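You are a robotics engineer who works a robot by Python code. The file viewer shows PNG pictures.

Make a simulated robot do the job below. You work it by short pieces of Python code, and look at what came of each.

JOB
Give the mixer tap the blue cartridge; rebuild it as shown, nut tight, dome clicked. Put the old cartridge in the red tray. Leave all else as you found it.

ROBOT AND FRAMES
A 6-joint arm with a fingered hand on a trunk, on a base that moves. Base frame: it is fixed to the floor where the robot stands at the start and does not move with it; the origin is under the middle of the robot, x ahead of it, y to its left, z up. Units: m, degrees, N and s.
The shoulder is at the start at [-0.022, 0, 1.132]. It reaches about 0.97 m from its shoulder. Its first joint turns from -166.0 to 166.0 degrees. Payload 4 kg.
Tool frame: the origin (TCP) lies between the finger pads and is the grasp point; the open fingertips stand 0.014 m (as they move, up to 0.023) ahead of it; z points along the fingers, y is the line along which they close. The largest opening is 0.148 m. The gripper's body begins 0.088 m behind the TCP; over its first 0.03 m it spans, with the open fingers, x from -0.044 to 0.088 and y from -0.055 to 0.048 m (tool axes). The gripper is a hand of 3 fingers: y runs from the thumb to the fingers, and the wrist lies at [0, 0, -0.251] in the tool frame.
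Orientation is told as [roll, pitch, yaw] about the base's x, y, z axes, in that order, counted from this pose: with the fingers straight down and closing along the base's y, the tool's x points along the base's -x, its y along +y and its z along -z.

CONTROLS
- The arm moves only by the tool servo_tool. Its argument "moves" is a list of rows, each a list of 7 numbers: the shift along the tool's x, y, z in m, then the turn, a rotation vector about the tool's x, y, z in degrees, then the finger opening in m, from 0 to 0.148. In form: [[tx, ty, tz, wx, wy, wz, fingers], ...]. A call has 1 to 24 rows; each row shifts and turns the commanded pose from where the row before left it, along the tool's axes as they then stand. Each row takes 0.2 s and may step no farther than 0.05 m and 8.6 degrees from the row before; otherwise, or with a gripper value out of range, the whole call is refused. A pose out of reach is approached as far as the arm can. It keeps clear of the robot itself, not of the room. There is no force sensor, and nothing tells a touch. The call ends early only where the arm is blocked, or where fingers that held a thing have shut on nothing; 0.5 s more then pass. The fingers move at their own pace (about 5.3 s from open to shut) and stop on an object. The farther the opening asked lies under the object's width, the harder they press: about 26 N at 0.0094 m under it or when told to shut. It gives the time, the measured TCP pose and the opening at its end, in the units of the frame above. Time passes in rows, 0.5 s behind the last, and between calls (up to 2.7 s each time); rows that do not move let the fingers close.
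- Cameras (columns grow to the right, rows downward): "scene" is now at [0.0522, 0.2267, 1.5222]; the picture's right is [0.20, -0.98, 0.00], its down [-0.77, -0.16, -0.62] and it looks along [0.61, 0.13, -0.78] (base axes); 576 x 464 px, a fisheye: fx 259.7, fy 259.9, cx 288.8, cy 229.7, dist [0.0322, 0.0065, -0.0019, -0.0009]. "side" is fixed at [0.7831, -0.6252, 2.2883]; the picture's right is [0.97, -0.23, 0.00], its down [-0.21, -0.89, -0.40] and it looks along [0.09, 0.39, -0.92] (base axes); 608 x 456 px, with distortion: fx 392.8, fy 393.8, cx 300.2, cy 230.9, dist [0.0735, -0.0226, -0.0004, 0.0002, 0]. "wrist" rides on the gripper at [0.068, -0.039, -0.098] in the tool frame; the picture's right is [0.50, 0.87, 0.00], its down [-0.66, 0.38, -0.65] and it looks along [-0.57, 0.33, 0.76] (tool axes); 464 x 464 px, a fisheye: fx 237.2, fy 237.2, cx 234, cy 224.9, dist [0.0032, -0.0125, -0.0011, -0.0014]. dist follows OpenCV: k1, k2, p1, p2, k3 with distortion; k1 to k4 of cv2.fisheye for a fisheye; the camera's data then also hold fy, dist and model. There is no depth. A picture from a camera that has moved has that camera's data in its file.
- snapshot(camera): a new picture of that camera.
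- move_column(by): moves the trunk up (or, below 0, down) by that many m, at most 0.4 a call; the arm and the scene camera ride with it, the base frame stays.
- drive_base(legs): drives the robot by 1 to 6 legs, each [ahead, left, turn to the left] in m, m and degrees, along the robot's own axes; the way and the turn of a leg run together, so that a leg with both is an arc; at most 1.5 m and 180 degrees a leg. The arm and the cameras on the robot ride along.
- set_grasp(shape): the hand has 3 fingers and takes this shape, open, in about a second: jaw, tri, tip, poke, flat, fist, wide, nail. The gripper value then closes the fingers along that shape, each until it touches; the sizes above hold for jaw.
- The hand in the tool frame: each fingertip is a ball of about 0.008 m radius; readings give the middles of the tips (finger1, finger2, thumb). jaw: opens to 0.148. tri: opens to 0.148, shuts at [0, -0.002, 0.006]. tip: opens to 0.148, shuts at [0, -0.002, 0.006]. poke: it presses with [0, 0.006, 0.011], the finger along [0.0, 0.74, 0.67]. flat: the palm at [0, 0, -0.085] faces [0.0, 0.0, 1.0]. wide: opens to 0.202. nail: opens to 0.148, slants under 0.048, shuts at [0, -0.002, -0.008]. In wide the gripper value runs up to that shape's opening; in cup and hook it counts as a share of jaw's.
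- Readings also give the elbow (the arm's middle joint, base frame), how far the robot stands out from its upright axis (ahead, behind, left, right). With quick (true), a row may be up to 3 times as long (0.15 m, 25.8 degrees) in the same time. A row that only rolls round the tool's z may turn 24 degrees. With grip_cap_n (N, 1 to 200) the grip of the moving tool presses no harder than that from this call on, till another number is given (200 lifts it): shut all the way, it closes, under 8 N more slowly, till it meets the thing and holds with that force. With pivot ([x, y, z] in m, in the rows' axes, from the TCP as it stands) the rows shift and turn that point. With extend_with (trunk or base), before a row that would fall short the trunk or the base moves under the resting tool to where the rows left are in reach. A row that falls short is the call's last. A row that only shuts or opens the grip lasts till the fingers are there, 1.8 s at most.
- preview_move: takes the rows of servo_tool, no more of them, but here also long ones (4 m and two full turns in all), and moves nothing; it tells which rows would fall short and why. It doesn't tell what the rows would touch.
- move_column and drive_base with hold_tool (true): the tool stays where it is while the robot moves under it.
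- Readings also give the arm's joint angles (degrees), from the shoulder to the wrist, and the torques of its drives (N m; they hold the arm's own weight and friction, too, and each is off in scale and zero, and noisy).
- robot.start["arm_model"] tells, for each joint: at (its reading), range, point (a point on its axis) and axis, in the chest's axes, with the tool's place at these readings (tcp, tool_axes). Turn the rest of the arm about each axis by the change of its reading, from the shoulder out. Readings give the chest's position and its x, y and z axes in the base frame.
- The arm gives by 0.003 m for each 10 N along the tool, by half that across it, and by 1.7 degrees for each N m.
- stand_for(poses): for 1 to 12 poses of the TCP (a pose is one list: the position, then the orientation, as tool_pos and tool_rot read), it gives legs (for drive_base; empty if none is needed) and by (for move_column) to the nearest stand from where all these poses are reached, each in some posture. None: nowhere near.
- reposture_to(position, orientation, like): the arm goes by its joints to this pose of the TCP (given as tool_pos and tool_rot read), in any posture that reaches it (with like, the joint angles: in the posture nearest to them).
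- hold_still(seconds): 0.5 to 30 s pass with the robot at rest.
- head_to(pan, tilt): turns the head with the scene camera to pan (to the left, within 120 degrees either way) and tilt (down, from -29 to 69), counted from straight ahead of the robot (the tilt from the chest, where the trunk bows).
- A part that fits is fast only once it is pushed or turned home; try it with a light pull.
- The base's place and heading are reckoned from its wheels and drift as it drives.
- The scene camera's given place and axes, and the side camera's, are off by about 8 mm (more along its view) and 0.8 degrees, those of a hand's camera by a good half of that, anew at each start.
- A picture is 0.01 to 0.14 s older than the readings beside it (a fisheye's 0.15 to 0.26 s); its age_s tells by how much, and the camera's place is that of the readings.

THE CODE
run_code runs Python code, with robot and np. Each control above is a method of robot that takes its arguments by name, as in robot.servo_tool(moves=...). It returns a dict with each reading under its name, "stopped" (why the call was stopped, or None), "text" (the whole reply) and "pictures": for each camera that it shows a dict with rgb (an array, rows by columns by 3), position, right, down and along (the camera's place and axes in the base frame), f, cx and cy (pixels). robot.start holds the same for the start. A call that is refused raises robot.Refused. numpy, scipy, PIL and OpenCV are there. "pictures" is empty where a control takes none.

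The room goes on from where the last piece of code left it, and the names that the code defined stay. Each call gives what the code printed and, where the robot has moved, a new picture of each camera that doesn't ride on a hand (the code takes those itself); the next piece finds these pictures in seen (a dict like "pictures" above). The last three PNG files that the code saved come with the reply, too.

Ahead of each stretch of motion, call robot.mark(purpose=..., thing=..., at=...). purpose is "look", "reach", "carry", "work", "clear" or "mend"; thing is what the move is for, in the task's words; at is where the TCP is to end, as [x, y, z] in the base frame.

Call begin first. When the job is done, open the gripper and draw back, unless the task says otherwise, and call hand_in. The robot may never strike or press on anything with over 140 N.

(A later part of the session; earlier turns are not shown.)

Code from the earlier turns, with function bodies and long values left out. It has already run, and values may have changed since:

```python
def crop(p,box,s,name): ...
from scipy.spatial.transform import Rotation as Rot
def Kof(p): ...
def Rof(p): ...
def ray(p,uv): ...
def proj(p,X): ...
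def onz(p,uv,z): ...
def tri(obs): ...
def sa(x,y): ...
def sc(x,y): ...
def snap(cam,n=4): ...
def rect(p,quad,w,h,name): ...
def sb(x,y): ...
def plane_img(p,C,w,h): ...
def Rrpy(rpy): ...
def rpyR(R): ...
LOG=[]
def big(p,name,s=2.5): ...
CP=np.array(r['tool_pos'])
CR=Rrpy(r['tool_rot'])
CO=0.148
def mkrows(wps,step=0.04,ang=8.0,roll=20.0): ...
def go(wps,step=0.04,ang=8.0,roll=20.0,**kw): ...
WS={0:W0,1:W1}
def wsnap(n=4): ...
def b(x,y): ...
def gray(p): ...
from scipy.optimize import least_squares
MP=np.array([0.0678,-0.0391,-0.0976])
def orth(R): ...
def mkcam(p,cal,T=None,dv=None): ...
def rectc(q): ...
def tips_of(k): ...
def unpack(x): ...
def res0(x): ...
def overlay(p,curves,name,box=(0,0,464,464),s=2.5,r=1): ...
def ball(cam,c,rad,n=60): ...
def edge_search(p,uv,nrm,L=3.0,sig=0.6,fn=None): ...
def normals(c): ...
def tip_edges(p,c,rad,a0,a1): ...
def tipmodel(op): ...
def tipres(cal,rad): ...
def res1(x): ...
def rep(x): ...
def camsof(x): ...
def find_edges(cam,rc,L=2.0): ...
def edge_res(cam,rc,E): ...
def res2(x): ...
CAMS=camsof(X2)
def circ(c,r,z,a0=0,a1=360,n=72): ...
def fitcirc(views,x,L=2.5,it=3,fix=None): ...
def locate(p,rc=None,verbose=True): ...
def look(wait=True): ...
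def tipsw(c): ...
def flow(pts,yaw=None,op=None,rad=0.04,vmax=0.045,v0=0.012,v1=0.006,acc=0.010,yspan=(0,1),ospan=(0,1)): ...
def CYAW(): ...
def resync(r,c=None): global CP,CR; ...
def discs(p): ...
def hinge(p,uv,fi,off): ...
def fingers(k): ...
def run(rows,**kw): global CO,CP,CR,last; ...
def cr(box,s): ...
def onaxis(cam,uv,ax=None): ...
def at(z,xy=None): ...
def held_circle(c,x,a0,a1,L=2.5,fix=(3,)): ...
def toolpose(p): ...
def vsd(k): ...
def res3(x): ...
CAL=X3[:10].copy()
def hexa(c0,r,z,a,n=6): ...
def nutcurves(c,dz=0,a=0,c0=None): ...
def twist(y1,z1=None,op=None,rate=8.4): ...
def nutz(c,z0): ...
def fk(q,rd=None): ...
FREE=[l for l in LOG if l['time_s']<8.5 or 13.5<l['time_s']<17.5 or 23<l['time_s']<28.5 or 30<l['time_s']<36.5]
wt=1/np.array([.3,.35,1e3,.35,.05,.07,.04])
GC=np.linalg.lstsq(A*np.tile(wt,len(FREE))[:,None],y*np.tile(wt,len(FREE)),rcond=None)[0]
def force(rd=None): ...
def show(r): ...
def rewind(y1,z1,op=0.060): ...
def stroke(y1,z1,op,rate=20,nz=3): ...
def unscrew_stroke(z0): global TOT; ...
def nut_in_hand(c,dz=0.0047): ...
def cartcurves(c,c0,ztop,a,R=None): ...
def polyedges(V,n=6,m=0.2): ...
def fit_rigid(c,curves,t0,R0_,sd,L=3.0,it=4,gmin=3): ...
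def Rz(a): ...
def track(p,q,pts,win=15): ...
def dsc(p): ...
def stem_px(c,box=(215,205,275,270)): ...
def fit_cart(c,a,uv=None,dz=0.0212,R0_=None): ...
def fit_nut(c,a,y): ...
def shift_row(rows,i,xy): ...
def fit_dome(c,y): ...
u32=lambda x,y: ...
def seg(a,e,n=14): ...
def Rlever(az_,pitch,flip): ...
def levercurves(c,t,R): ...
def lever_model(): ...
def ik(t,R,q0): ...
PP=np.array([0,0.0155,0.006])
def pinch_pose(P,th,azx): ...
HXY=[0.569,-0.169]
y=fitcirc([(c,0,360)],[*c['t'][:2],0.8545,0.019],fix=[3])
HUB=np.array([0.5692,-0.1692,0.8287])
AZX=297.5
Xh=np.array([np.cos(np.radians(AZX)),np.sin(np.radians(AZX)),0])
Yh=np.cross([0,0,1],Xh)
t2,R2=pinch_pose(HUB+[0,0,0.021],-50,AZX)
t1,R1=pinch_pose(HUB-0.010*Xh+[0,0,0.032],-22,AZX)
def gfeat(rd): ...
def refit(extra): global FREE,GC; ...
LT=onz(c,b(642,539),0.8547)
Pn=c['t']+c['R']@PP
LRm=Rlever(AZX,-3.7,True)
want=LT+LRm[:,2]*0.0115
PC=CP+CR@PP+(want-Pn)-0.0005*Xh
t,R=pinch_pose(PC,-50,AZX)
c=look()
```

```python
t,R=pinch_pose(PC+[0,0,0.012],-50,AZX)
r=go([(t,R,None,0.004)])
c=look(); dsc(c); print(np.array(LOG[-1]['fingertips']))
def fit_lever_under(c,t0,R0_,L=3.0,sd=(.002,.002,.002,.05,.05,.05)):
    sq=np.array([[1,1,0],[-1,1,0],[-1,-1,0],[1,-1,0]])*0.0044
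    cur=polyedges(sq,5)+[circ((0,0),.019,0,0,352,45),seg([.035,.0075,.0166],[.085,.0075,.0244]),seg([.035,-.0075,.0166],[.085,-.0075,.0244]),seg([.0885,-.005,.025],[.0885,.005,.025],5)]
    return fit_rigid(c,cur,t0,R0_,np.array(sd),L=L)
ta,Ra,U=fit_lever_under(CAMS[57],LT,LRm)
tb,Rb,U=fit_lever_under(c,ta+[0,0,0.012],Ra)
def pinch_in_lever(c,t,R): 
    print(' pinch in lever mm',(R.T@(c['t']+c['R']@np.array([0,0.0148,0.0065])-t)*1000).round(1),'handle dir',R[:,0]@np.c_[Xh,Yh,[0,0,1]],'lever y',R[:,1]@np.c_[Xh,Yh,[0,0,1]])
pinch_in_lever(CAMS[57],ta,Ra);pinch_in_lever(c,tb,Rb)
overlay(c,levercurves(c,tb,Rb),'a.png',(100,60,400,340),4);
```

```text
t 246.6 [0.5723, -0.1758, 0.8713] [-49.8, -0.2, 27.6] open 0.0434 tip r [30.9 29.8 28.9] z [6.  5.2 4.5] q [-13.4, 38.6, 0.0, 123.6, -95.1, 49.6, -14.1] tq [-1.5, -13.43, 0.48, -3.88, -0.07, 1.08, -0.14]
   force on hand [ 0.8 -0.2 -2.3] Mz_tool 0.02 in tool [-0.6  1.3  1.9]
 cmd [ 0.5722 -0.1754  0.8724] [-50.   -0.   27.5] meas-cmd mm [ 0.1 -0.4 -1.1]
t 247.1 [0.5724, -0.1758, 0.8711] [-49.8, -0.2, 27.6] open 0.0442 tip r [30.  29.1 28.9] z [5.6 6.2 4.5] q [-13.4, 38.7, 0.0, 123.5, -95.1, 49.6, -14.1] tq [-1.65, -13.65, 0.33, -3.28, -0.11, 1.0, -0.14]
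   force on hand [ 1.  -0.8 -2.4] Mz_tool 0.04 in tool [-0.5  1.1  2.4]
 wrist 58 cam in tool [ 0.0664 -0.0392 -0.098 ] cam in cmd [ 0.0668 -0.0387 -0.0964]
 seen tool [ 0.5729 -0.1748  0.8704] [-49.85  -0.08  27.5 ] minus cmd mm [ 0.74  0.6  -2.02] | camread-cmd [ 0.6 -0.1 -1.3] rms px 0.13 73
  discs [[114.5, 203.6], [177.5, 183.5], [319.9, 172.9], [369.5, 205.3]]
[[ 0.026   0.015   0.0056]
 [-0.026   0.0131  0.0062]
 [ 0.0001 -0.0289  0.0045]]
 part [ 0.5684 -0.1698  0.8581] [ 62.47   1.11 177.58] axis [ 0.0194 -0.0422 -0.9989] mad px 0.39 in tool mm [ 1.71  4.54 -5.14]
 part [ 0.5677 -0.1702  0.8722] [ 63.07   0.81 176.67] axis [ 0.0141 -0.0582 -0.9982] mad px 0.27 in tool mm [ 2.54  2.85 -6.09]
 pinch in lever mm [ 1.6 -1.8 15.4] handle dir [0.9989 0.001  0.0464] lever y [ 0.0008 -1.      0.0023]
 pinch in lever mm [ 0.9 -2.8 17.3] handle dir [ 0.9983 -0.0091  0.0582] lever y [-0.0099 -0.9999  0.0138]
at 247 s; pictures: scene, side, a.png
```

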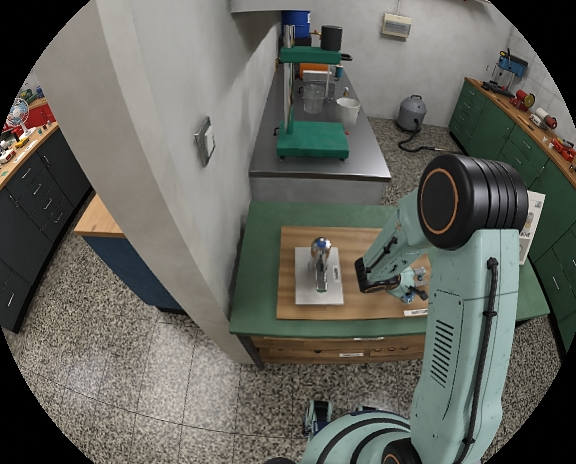

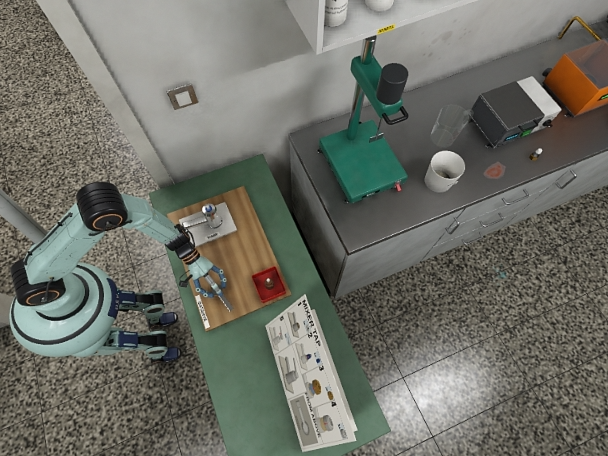

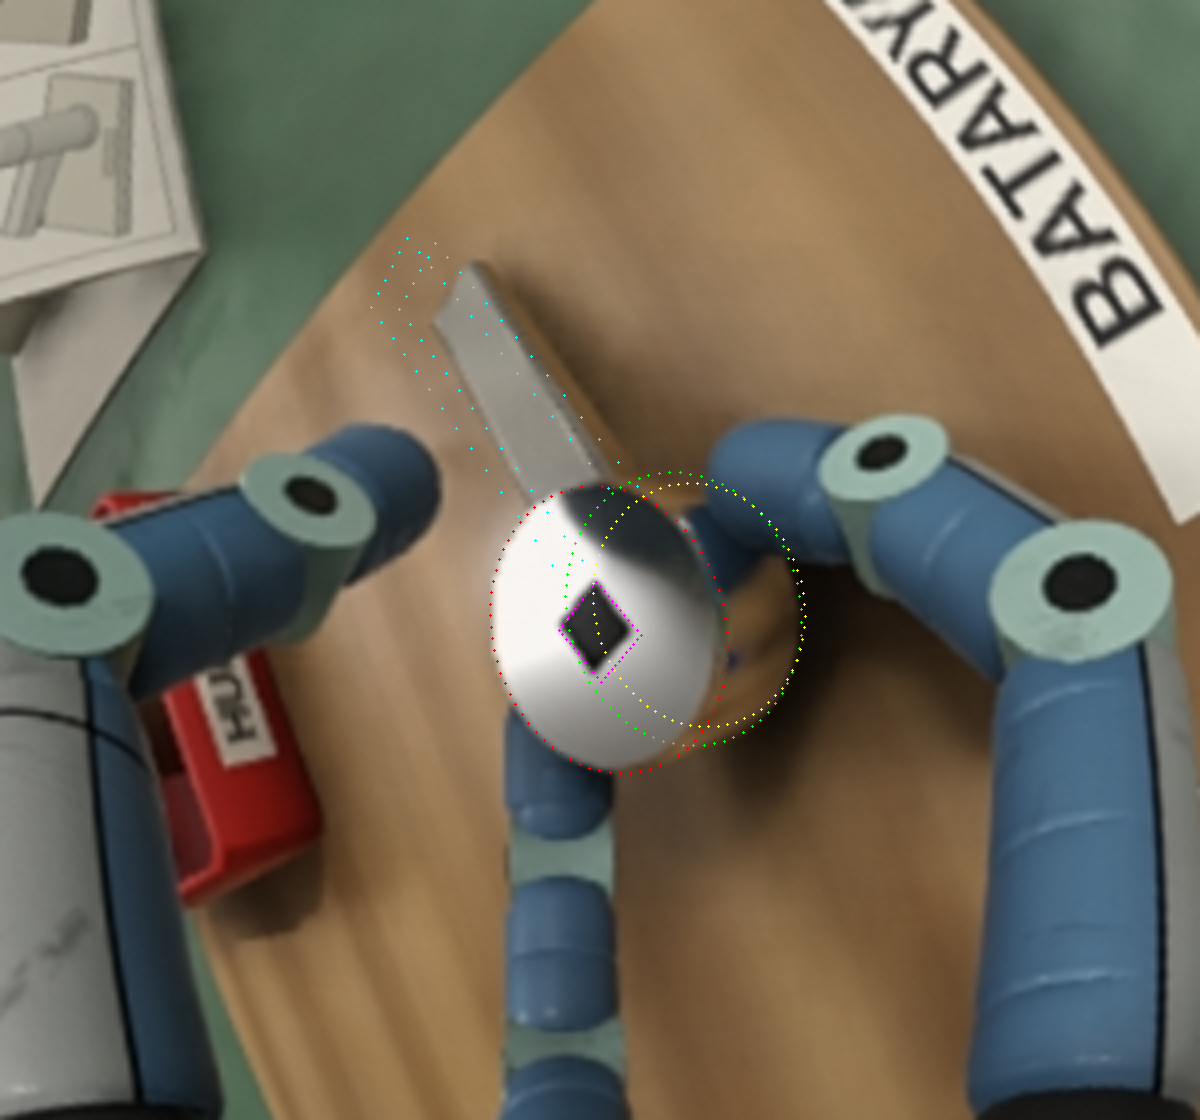

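```python
def fit_lever_under(c,t0,R0_,L=3.0,sd=(.002,.002,.002,.05,.05,.05),rr=.0195):
    sq=np.array([[1,1,0],[-1,1,0],[-1,-1,0],[1,-1,0]])*0.0043
    cur=polyedges(sq,5)+[circ((0,0),rr,0,0,352,45),seg([.035,.0075,.0166],[.085,.0075,.0244]),seg([.035,-.0075,.0166],[.085,-.0075,.0244]),seg([.0885,-.005,.025],[.0885,.005,.025],5)]
    return fit_rigid(c,cur,t0,R0_,np.array(sd),L=L,it=6)
t0_,R0x,U=fit_lever_under(CAMS[56],LT,LRm)
ta,Ra,U=fit_lever_under(CAMS[57],LT,LRm)
tb,Rb,U=fit_lever_under(c,ta+[0,0,0.013]+Xh*.002,Rlever(AZX,4.5,True))
pinch_in_lever(CAMS[57],ta,Ra);pinch_in_lever(c,tb,Rb)
print('tip',tb+Rb@[.0888,0,.0325],ta+Ra@[.0888,0,.0325])
overlay(c,levercurves(c,tb,Rb),'a.png',(100,60,400,340),4);
```

```text
part [ 0.5697 -0.1689  0.8565] [ 61.58   0.55 176.96] axis [ 0.0096 -0.053  -0.9985] mad px 0.42 in tool mm [0.79 8.78 1.13]
 part [ 0.5707 -0.17    0.8552] [ 63.19   1.5  176.8 ] axis [ 0.0262 -0.0559 -0.9981] mad px 0.4 in tool mm [-0.2   5.93 -2.33]
 part [ 0.5719 -0.1715  0.8675] [  64.74   -1.03 -175.65] axis [-0.0179  0.0758 -0.997 ] mad px 0.4 in tool mm [-0.62  4.4  -0.74]
 pinch in lever mm [ 0.2  0.1 12.5] handle dir [ 0.998  -0.0112  0.0617] lever y [-0.0114 -0.9999  0.0018]
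 pinch in lever mm [-0.2  0.8 12.7] handle dir [ 0.9964 -0.0376 -0.0762] lever y [-0.0389 -0.9991 -0.0162]
tip [ 0.6092 -0.249   0.8284] [ 0.6116 -0.2509  0.8282]
at 247 s; pictures: a.png
```

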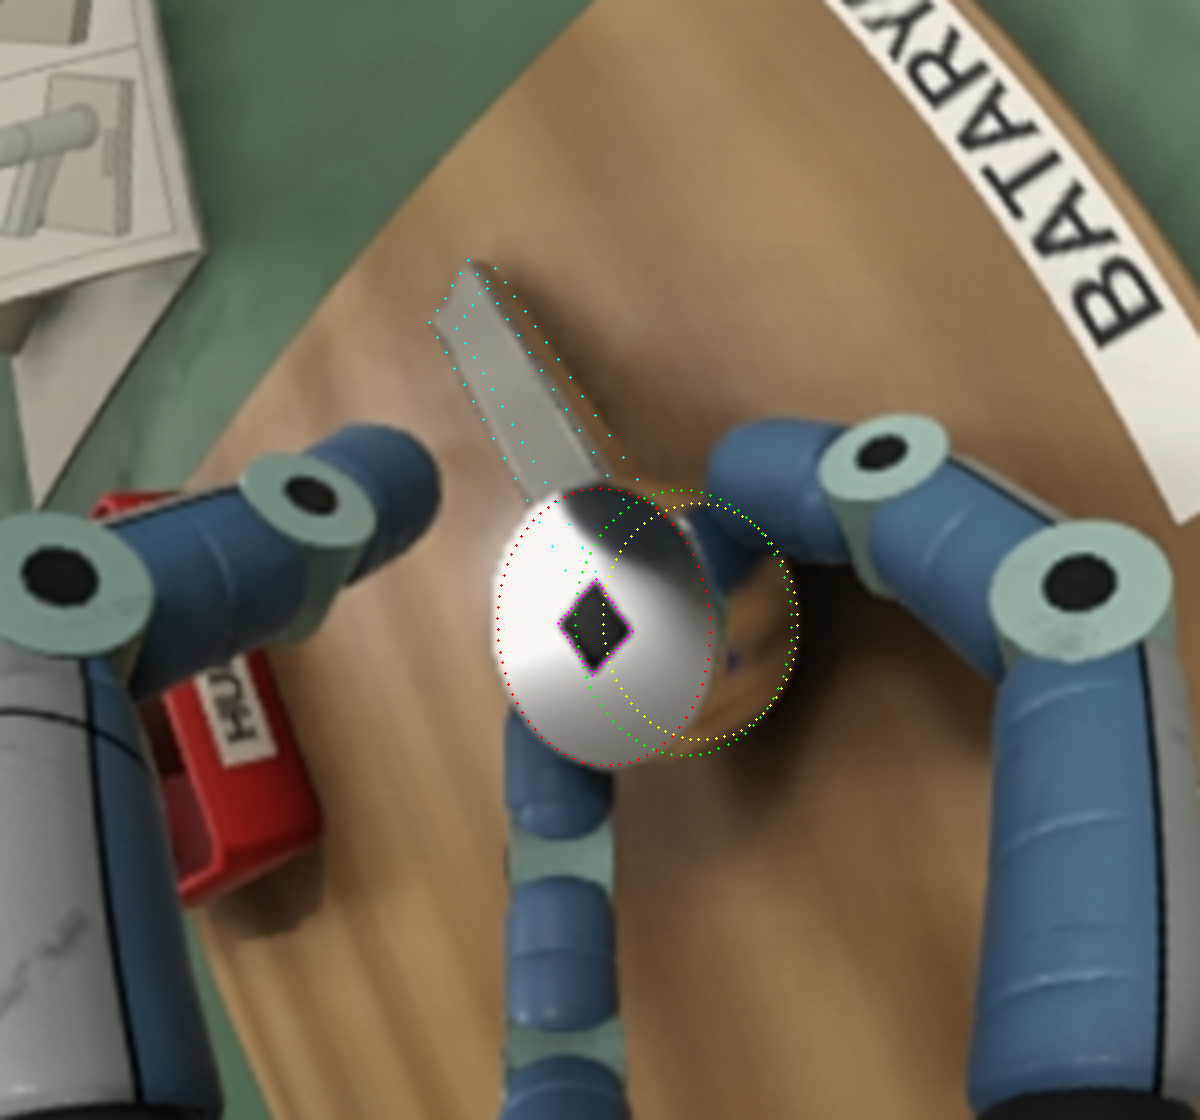

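```python
P0=CP+CR@PP; ZC=P0[2]-0.0268
wp=[]
for th in np.arange(-46,25.1,71/14):
    al=17.1+th+50; h_=0.0912*np.sin(np.radians(min(al,90)))+0.003*min(1,(th+50)/40)
    wp.append((*pinch_pose(np.r_[P0[:2],ZC+h_]-Xh*0.01*(th+50)/75,th,AZX),None))
robot.mark(purpose='mend',thing='mixer tap lever',at=[float(x) for x in wp[-1][0]])
r=go(wp)
c=look(); dsc(c); print(np.array(LOG[-1]['fingertips']))
def carried(c0,t,R,c1):
    M=c1['R']@c0['R'].T; return M@(t-c0['t'])+c1['t'],M@R
tc,Rc=carried(CAMS[58],tb,Rb,c)
overlay(c,levercurves(c,tc,Rc),'a.png',(100,60,400,340),4);
```

```text
t 250.5 [0.5724, -0.1764, 0.9234] [25.1, -0.3, 27.8] open 0.0435 tip r [30.  29.1 28.9] z [5.6 6.2 4.5] q [18.3, 36.8, 0.0, 93.4, 21.9, 63.3, -149.8] tq [-0.15, -15.59, 0.34, -6.88, 0.25, 0.51, -0.16]
   force on hand [ 0.1  0.2 -1.6] Mz_tool 0.03 in tool [-0.1 -0.6  1.5]
 cmd [ 0.5728 -0.1765  0.923 ] [25.   0.  27.5] meas-cmd mm [-0.4  0.1  0.4]
t 251.2 [0.5721, -0.176, 0.9232] [25.0, -0.3, 27.7] open 0.0438 tip r [30.  29.1 28.9] z [5.6 6.2 4.5] q [18.3, 36.8, 0.0, 93.4, 21.9, 63.2, -149.7] tq [-0.24, -15.49, 0.04, -6.6, 0.19, 0.44, -0.1]
   force on hand [ 0.2  0.3 -1.1] Mz_tool -0.02 in tool [-0.3 -0.2  1. ]
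 wrist 59 cam in tool [ 0.0665 -0.0399 -0.0968] cam in cmd [ 0.067  -0.0395 -0.0964]
 seen tool [ 0.5744 -0.1787  0.921 ] [25.06 -0.27 27.69] minus cmd mm [ 1.64 -2.22 -2.01] | camread-cmd [-0.1  0.6 -0.4] rms px 0.4 201
  discs [[114.4, 203.8], [177.2, 183.5], [319.1, 173.0], [323.9, 28.9], [368.8, 205.2]]
[[ 0.026   0.015   0.0056]
 [-0.026   0.0131  0.0062]
 [ 0.0001 -0.0289  0.0045]]
at 251 s; pictures: scene, side, a.png
```

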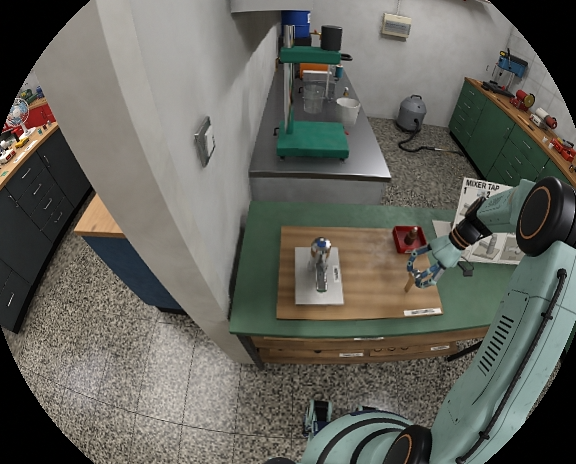

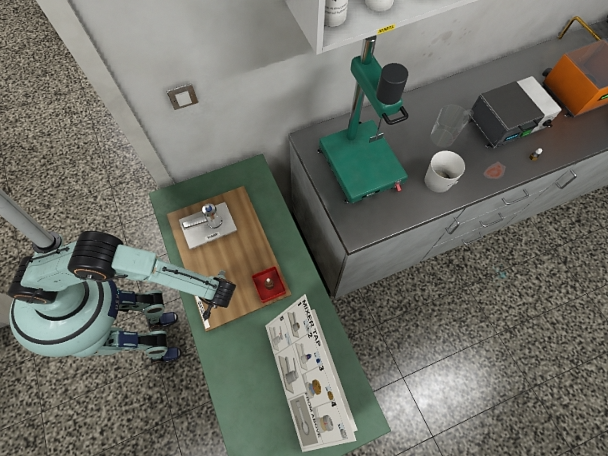

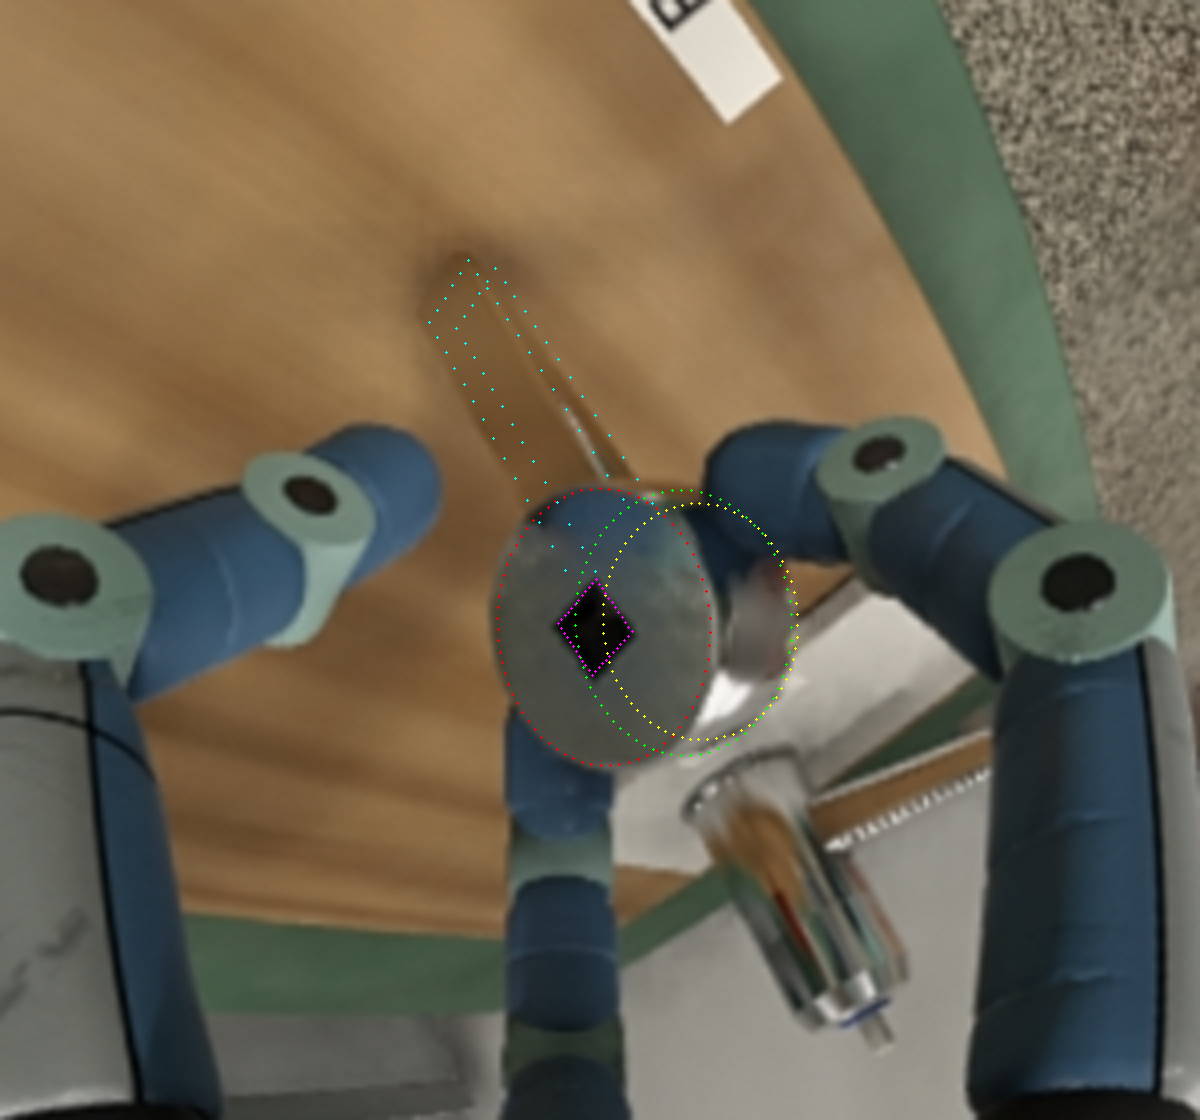

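```python
P1=CP+CR@PP; TIP=np.r_[P1[:2],ZC]-Xh*0.003
def arcP(al,extra=0):
    h_=max(0.0912*np.sin(np.radians(al)),0.0897*np.sin(np.radians(al-4.7)))
    return TIP-Xh*0.091*np.cos(np.radians(al))+[0,0,h_+extra]
wp=[(*pinch_pose(arcP(al,ex),th,AZX),None) for al,th,ex in((96,29,.0025),(101,34,.002),(106,39,.001),(111,44,.0005),(116,48,0),(121,50,0),(126,50,0),(131,50,0),(135,50,0))]
robot.mark(purpose='mend',thing='mixer tap lever',at=[float(x) for x in pinch_pose(arcP(172),6,AZX)[0]])
r=go(wp)
c=look(); dsc(c); print(np.array(LOG[-1]['fingertips']))
def hinged(c,t,R,d):
    Pn=c['t']+c['R']@np.array([0,0.0148,0.0065]); M=Rot.from_rotvec(Yh*np.radians(d)).as_matrix(); return M@(t-Pn)+Pn,M@R
tc,Rc=hinged(c,*carried(CAMS[58],tb,Rb,c),18)
overlay(c,levercurves(c,tc,Rc),'a.png',(100,60,400,340),4);
```

```text
t 253.5 [0.6004, -0.2293, 0.8906] [50.0, 0.1, 27.6] open 0.0422 tip r [28.1 29.1 28.9] z [6.3 6.2 4.5] q [26.7, 62.7, 0.0, 58.0, 29.2, 97.0, -153.5] tq [1.42, -18.25, 0.41, -6.61, 0.32, 0.67, -0.16]
   force on hand [-0.2  1.  -0.6] Mz_tool 0.03 in tool [-0.3  0.2  1.1]
 cmd [ 0.6002 -0.2291  0.8903] [50.   0.  27.5] meas-cmd mm [ 0.2 -0.2  0.3]
t 254.3 [0.6003, -0.2291, 0.8906] [50.0, 0.1, 27.6] open 0.0429 tip r [29.4 28.7 28.9] z [5.7 6.8 4.5] q [26.7, 62.6, 0.0, 58.1, 29.2, 97.0, -153.5] tq [1.42, -18.95, 0.34, -6.67, 0.4, 0.65, -0.05]
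   force on hand [-0.7  1.3 -1.2] Mz_tool -0.08 in tool [0.1 0.  1.9]
 wrist 60 cam in tool [ 0.0692 -0.0401 -0.0961] cam in cmd [ 0.0688 -0.0399 -0.0965]
 seen tool [ 0.5944 -0.2289  0.8841] [49.74 -1.19 27.64] minus cmd mm [-5.74  0.14 -6.24] | camread-cmd [-0.6 -0.1 -0.5] rms px 0.26 103
  discs [[114.3, 203.6], [177.1, 183.2], [317.6, 173.3], [367.6, 205.3]]
[[ 0.0261  0.0135  0.0057]
 [-0.0252  0.0137  0.0068]
 [ 0.0001 -0.0289  0.0045]]
at 254 s; pictures: scene, side, a.png
```

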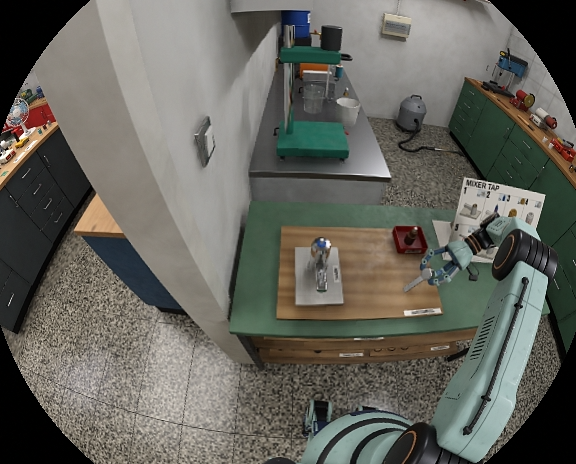

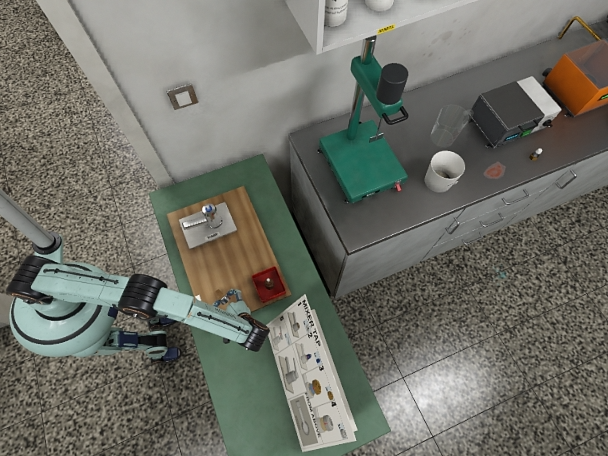

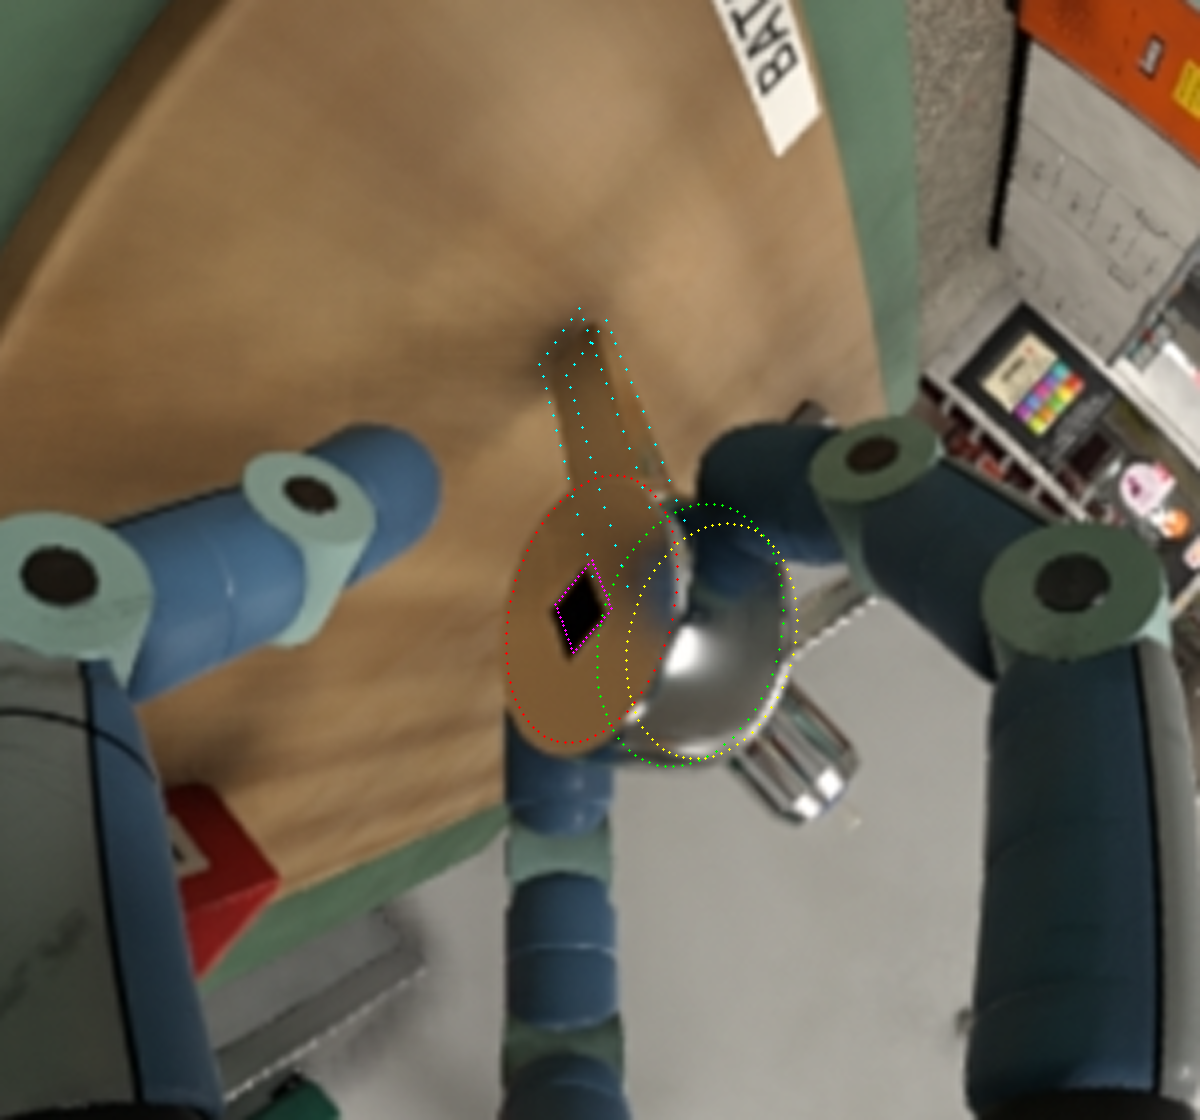

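```python
wp=[(*pinch_pose(arcP(al),th,AZX),None) for al,th in((139,49),(144,46),(149,42),(153,37),(157,32),(160,27),(163,22),(166,17),(168,12),(170,7),(172,3),(173.5,0))]
PE=arcP(173.5); wp+=[(*pinch_pose(np.r_[PE[:2],ZC+0.015]+Xh*0.002,0,AZX),None)]
r=go(wp)
c=look(); dsc(c); print(np.array(LOG[-1]['fingertips']))
def readcam(k):
    c=mkcam(WS[k],CAL); c['t'],c['R']=toolpose(WS[k]); return c
tc,Rc=hinged(c,*carried(CAMS[58],tb,Rb,c),180-4.4-50-8)
overlay(c,levercurves(c,tc,Rc),'a.png',(100,60,400,340),4);
```

```text
t 257.4 [0.6128, -0.2547, 0.8514] [0.2, -0.3, 27.5] open 0.0416 tip r [24.6 25.2 31.2] z [4.7 5.6 6.4] q [16.9, 40.4, 0.0, 96.3, 4.1, 36.4, -137.4] tq [0.0, -15.05, 0.53, -6.74, -0.03, -0.14, -0.07]
   force on hand [-0.4  0.9  0.6] Mz_tool -0.05 in tool [-0.   1.  -0.6]
 cmd [ 0.6135 -0.2548  0.8509] [ 0.   0.  27.5] meas-cmd mm [-0.7  0.1  0.5]
t 257.9 [0.613, -0.2548, 0.8511] [0.2, -0.3, 27.5] open 0.0396 tip r [23.7 23.6 30.8] z [4.2 4.6 6.9] q [16.9, 40.5, 0.0, 96.2, 4.0, 36.4, -137.4] tq [0.12, -14.94, 0.27, -6.39, 0.07, 0.01, -0.13]
   force on hand [-0.   0.2  0.6] Mz_tool -0.02 in tool [-0.1  0.2 -0.6]
 wrist 61 cam in tool [ 0.0672 -0.0388 -0.0975] cam in cmd [ 0.0682 -0.0389 -0.0972]
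 seen tool [ 0.6151 -0.2558  0.8529] [-0.34 -0.81 27.63] minus cmd mm [ 1.53 -1.    1.94] | camread-cmd [-0.5  0.2  0.1] rms px 0.52 186
  discs [[113.9, 203.7], [174.7, 181.2], [310.7, 181.3], [361.7, 209.2]]
[[ 0.0189  0.0143  0.0042]
 [-0.0184  0.0147  0.0046]
 [ 0.0006 -0.0308  0.0069]]
at 258 s; pictures: scene, side, a.png
```

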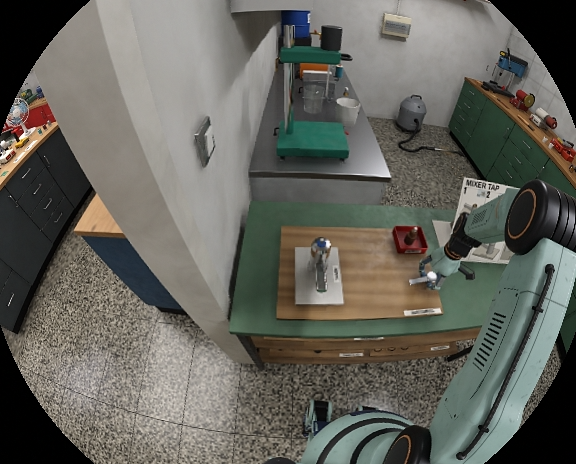

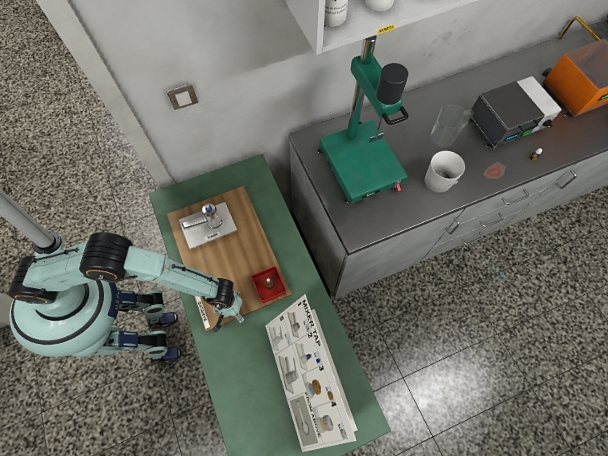

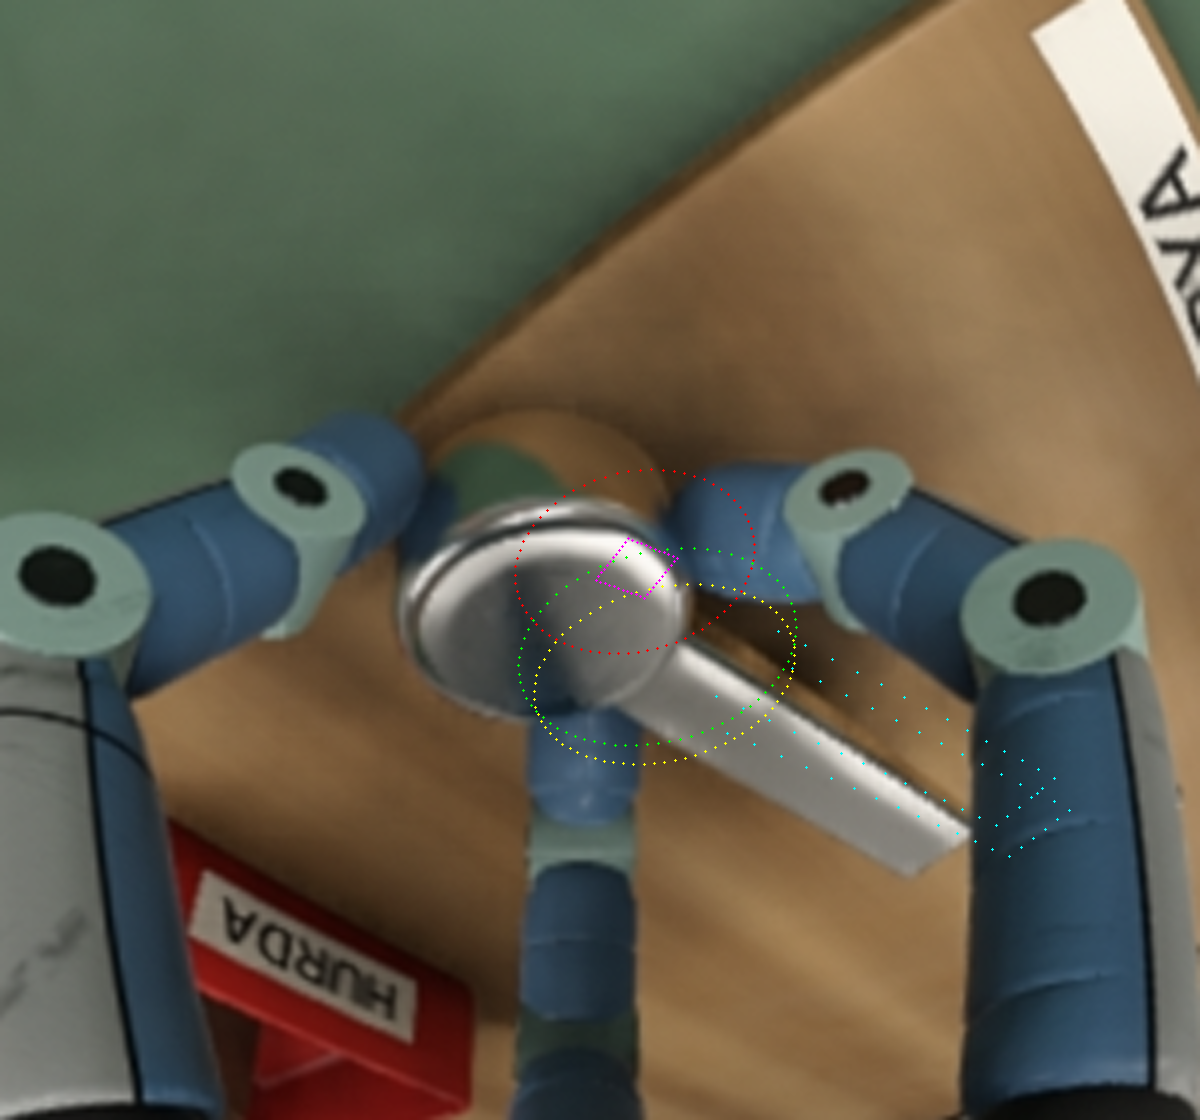

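```python
c=readcam(61);u=cr((100,60),4)
def solve_pose(c,pts,t0,R0_,rings=(),sd=(.02,.02,.02,.5,.5,.5)):
    sd=np.array(sd)
    def f(v):
        R=Rot.from_rotvec(v[3:]).as_matrix()@R0_;t=t0+v[:3]
        o=[v/sd]+[(proj(c,R@np.array(X)+t)-uv)/.5 for X,uv in pts]
        for X,uvs in rings:
            U=proj(c,X@R.T+t)
            o.append([np.linalg.norm(U-q,axis=1).min()/.5 for q in uvs])
        return np.concatenate(o)
    s=least_squares(f,np.zeros(6),x_scale=[.001]*3+[.02]*3);v=s.x;print('rms px',np.sqrt(np.mean(s.fun[6:]**2))*.5)
    return t0+v[:3],Rot.from_rotvec(v[3:]).as_matrix()@R0_
def lev_rep(c,t,R):
    print(' lever',t,'az',np.degrees(np.arctan2(R[1,0],R[0,0])).round(2),'handle up deg',np.degrees(np.arcsin(R[2,0])).round(2),'roll',np.degrees(np.arcsin(R[2,1])).round(2),'in tool mm',(c['R'].T@(t-c['t'])*1000).round(2))
tc,Rc=solve_pose(c,[([.0885,.0078,.032],u(972,833)),([.0885,-.0078,.032],u(913,877))],c['t']+c['R']@[0,-.004,.022],Rlever(AZX-180,10,False),
 rings=[(circ((0,0),.0190,.0235,n=720),[u(408,615),u(440,678),u(500,712),u(560,718),u(620,703),u(668,658),u(683,600),u(640,533),u(560,518),u(470,543)])])
lev_rep(c,tc,Rc);print('tip',tc+Rc@[.0888,0,.025],'rim',tc+Rc@[.0195,0,0])
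overlay(c,levercurves(c,tc,Rc),'a.png',(170,140,370,300),6);
```

```text
rms px 0.7544365108224065
 lever [ 0.6172 -0.2539  0.8265] az 113.1 handle up deg -3.07 roll 2.01 in tool mm [-3.83 -1.38 24.46]
tip [ 0.5826 -0.1708  0.8467] rim [ 0.6095 -0.236   0.8255]
at 258 s; pictures: a.png
```

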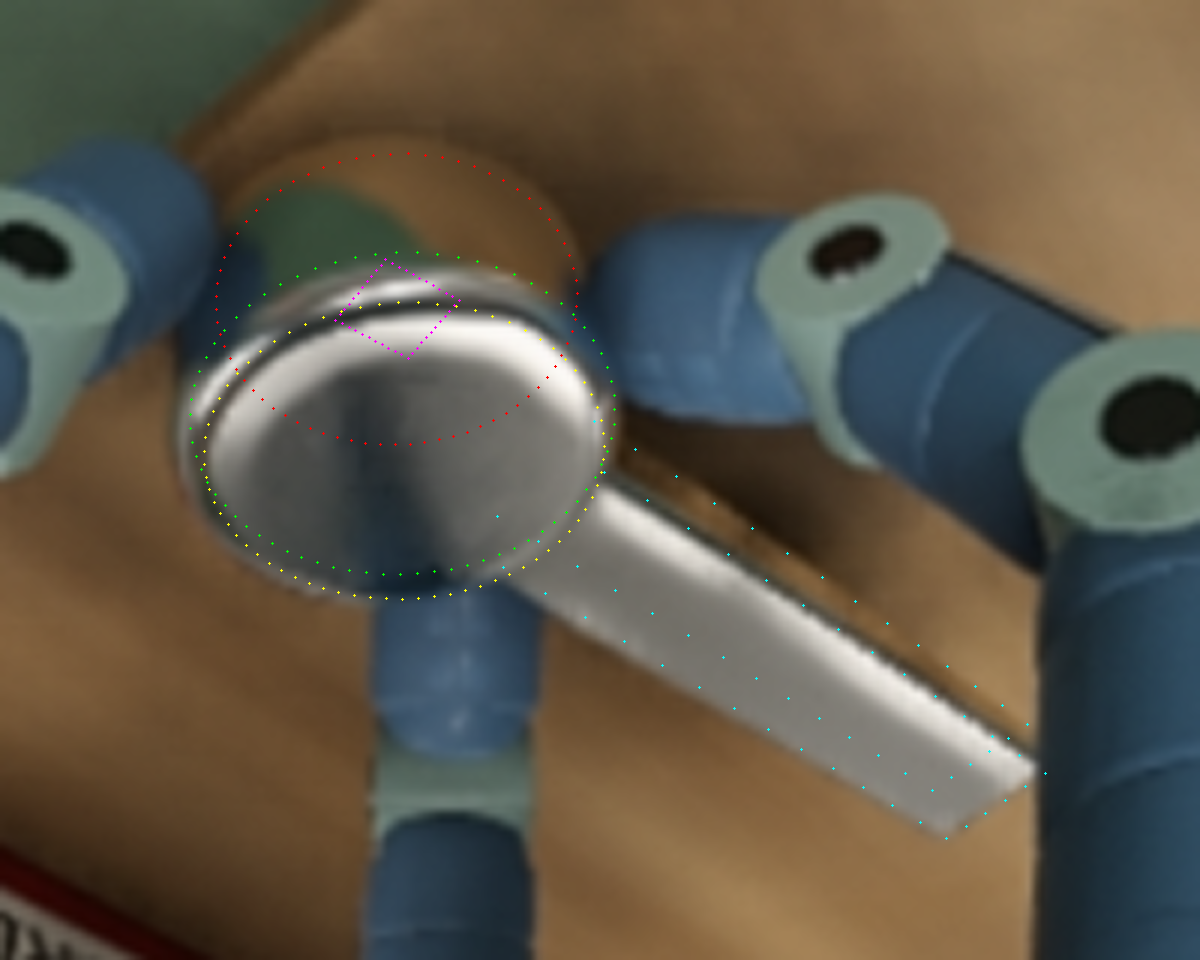

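```python
G=CP+Xh*0.004; G[2]=0.8485
robot.mark(purpose='mend',thing='mixer tap lever',at=[float(x) for x in G])
r=go([(None,None,0.056),(G,None,0.056,0.003)])
c=look(); c=readcam(max(WS)); dsc(c); print(np.array(LOG[-1]['fingertips']))
overlay(c,levercurves(c,np.r_[c['t'][:2],0.8287],Rlever(AZX-180,0,False)),'a.png',(170,140,370,300),6);
```

```text
t 259.1 [0.6157, -0.2579, 0.848] [0.2, -0.2, 27.5] open 0.0557 tip r [35.7 35.9 35.6] z [6.3 6.2 6.3] q [17.1, 41.1, 0.0, 95.4, 4.1, 36.6, -137.7] tq [0.78, -15.68, 0.48, -6.66, -0.02, -0.03, -0.09]
   force on hand [ 0.2  1.1 -0.5] Mz_tool -0.07 in tool [-0.6  0.9  0.5]
 cmd [ 0.6154 -0.2583  0.8485] [ 0.   0.  27.5] meas-cmd mm [ 0.3  0.4 -0.5]
t 259.6 [0.6158, -0.2581, 0.8482] [0.2, -0.3, 27.5] open 0.0557 tip r [35.7 35.9 35.6] z [6.3 6.2 6.3] q [17.1, 41.1, 0.0, 95.4, 4.1, 36.6, -137.7] tq [0.25, -15.74, 0.45, -5.97, -0.02, 0.0, -0.07]
   force on hand [ 0.3  0.7 -0.3] Mz_tool -0.06 in tool [-0.6  0.5  0.3]
 wrist 62 cam in tool [ 0.0677 -0.0399 -0.0986] cam in cmd [ 0.0677 -0.0402 -0.0978]
 seen tool [ 0.6174 -0.2592  0.8487] [-0.   -0.34 27.58] minus cmd mm [ 1.99 -0.89  0.19] | camread-cmd [ 0.6 -0.1  0.2] rms px 0.33 167
  discs [[104.9, 202.7], [166.6, 178.8], [330.3, 170.1], [379.5, 204.5]]
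[[ 0.031   0.0177  0.0063]
 [-0.031   0.0182  0.0062]
 [ 0.0001 -0.0356  0.0063]]
at 260 s; pictures: scene, side, a.png
```

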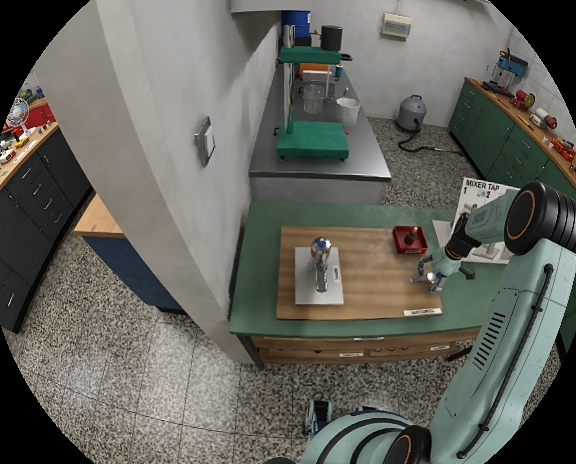

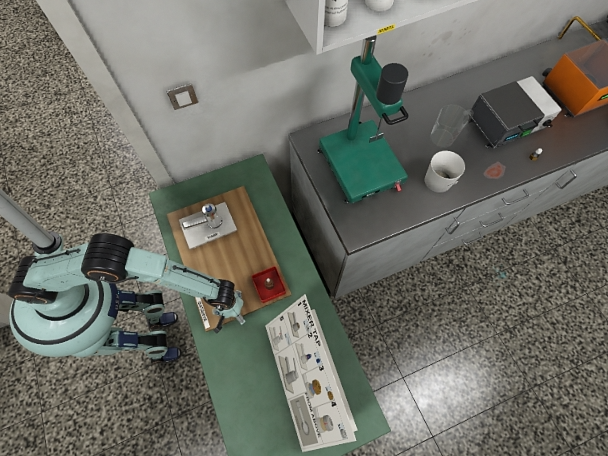

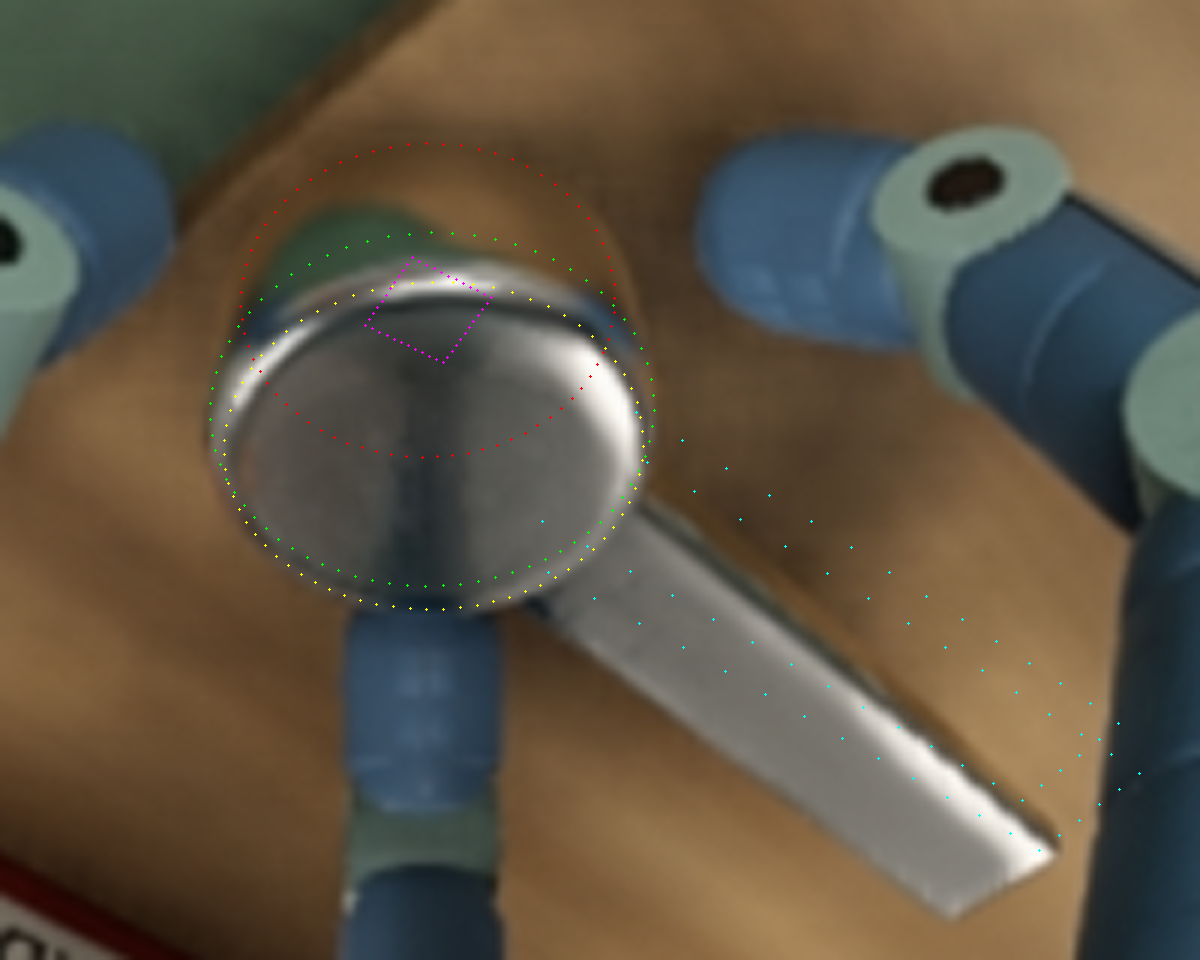

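```python
import inspect
print(CP,CO,CYAW(),len(CAMS),len(WS))
```

```text
[ 0.6154 -0.2583  0.8485] 0.056 27.500000000000018 63 63
at 260 s; pictures: none, as the robot has not moved
```

```python
p=wsnap(); k=max(WS); c=readcam(k); CAMS[k]=c
print(k,c['t'],rpyR(c['R']))
t0=np.array([0.6158,-0.2583,0.8285]); R0_=Rlever(111,0,False)
overlay(c,levercurves(c,t0,R0_),'a.png',box=(150,120,390,330),s=5)
crop(c,(150,120,390,330),5,'b.png')
crop(c,(0,0,464,464),2,'c.png')
```

```text
 wrist 63 cam in tool [ 0.0677 -0.0399 -0.0986] cam in cmd [ 0.0677 -0.0402 -0.0978]
63 [ 0.616  -0.2585  0.8487] [ 0.1895 -0.2799 27.4767]
at 260 s; pictures: a.png, b.png, c.png
```

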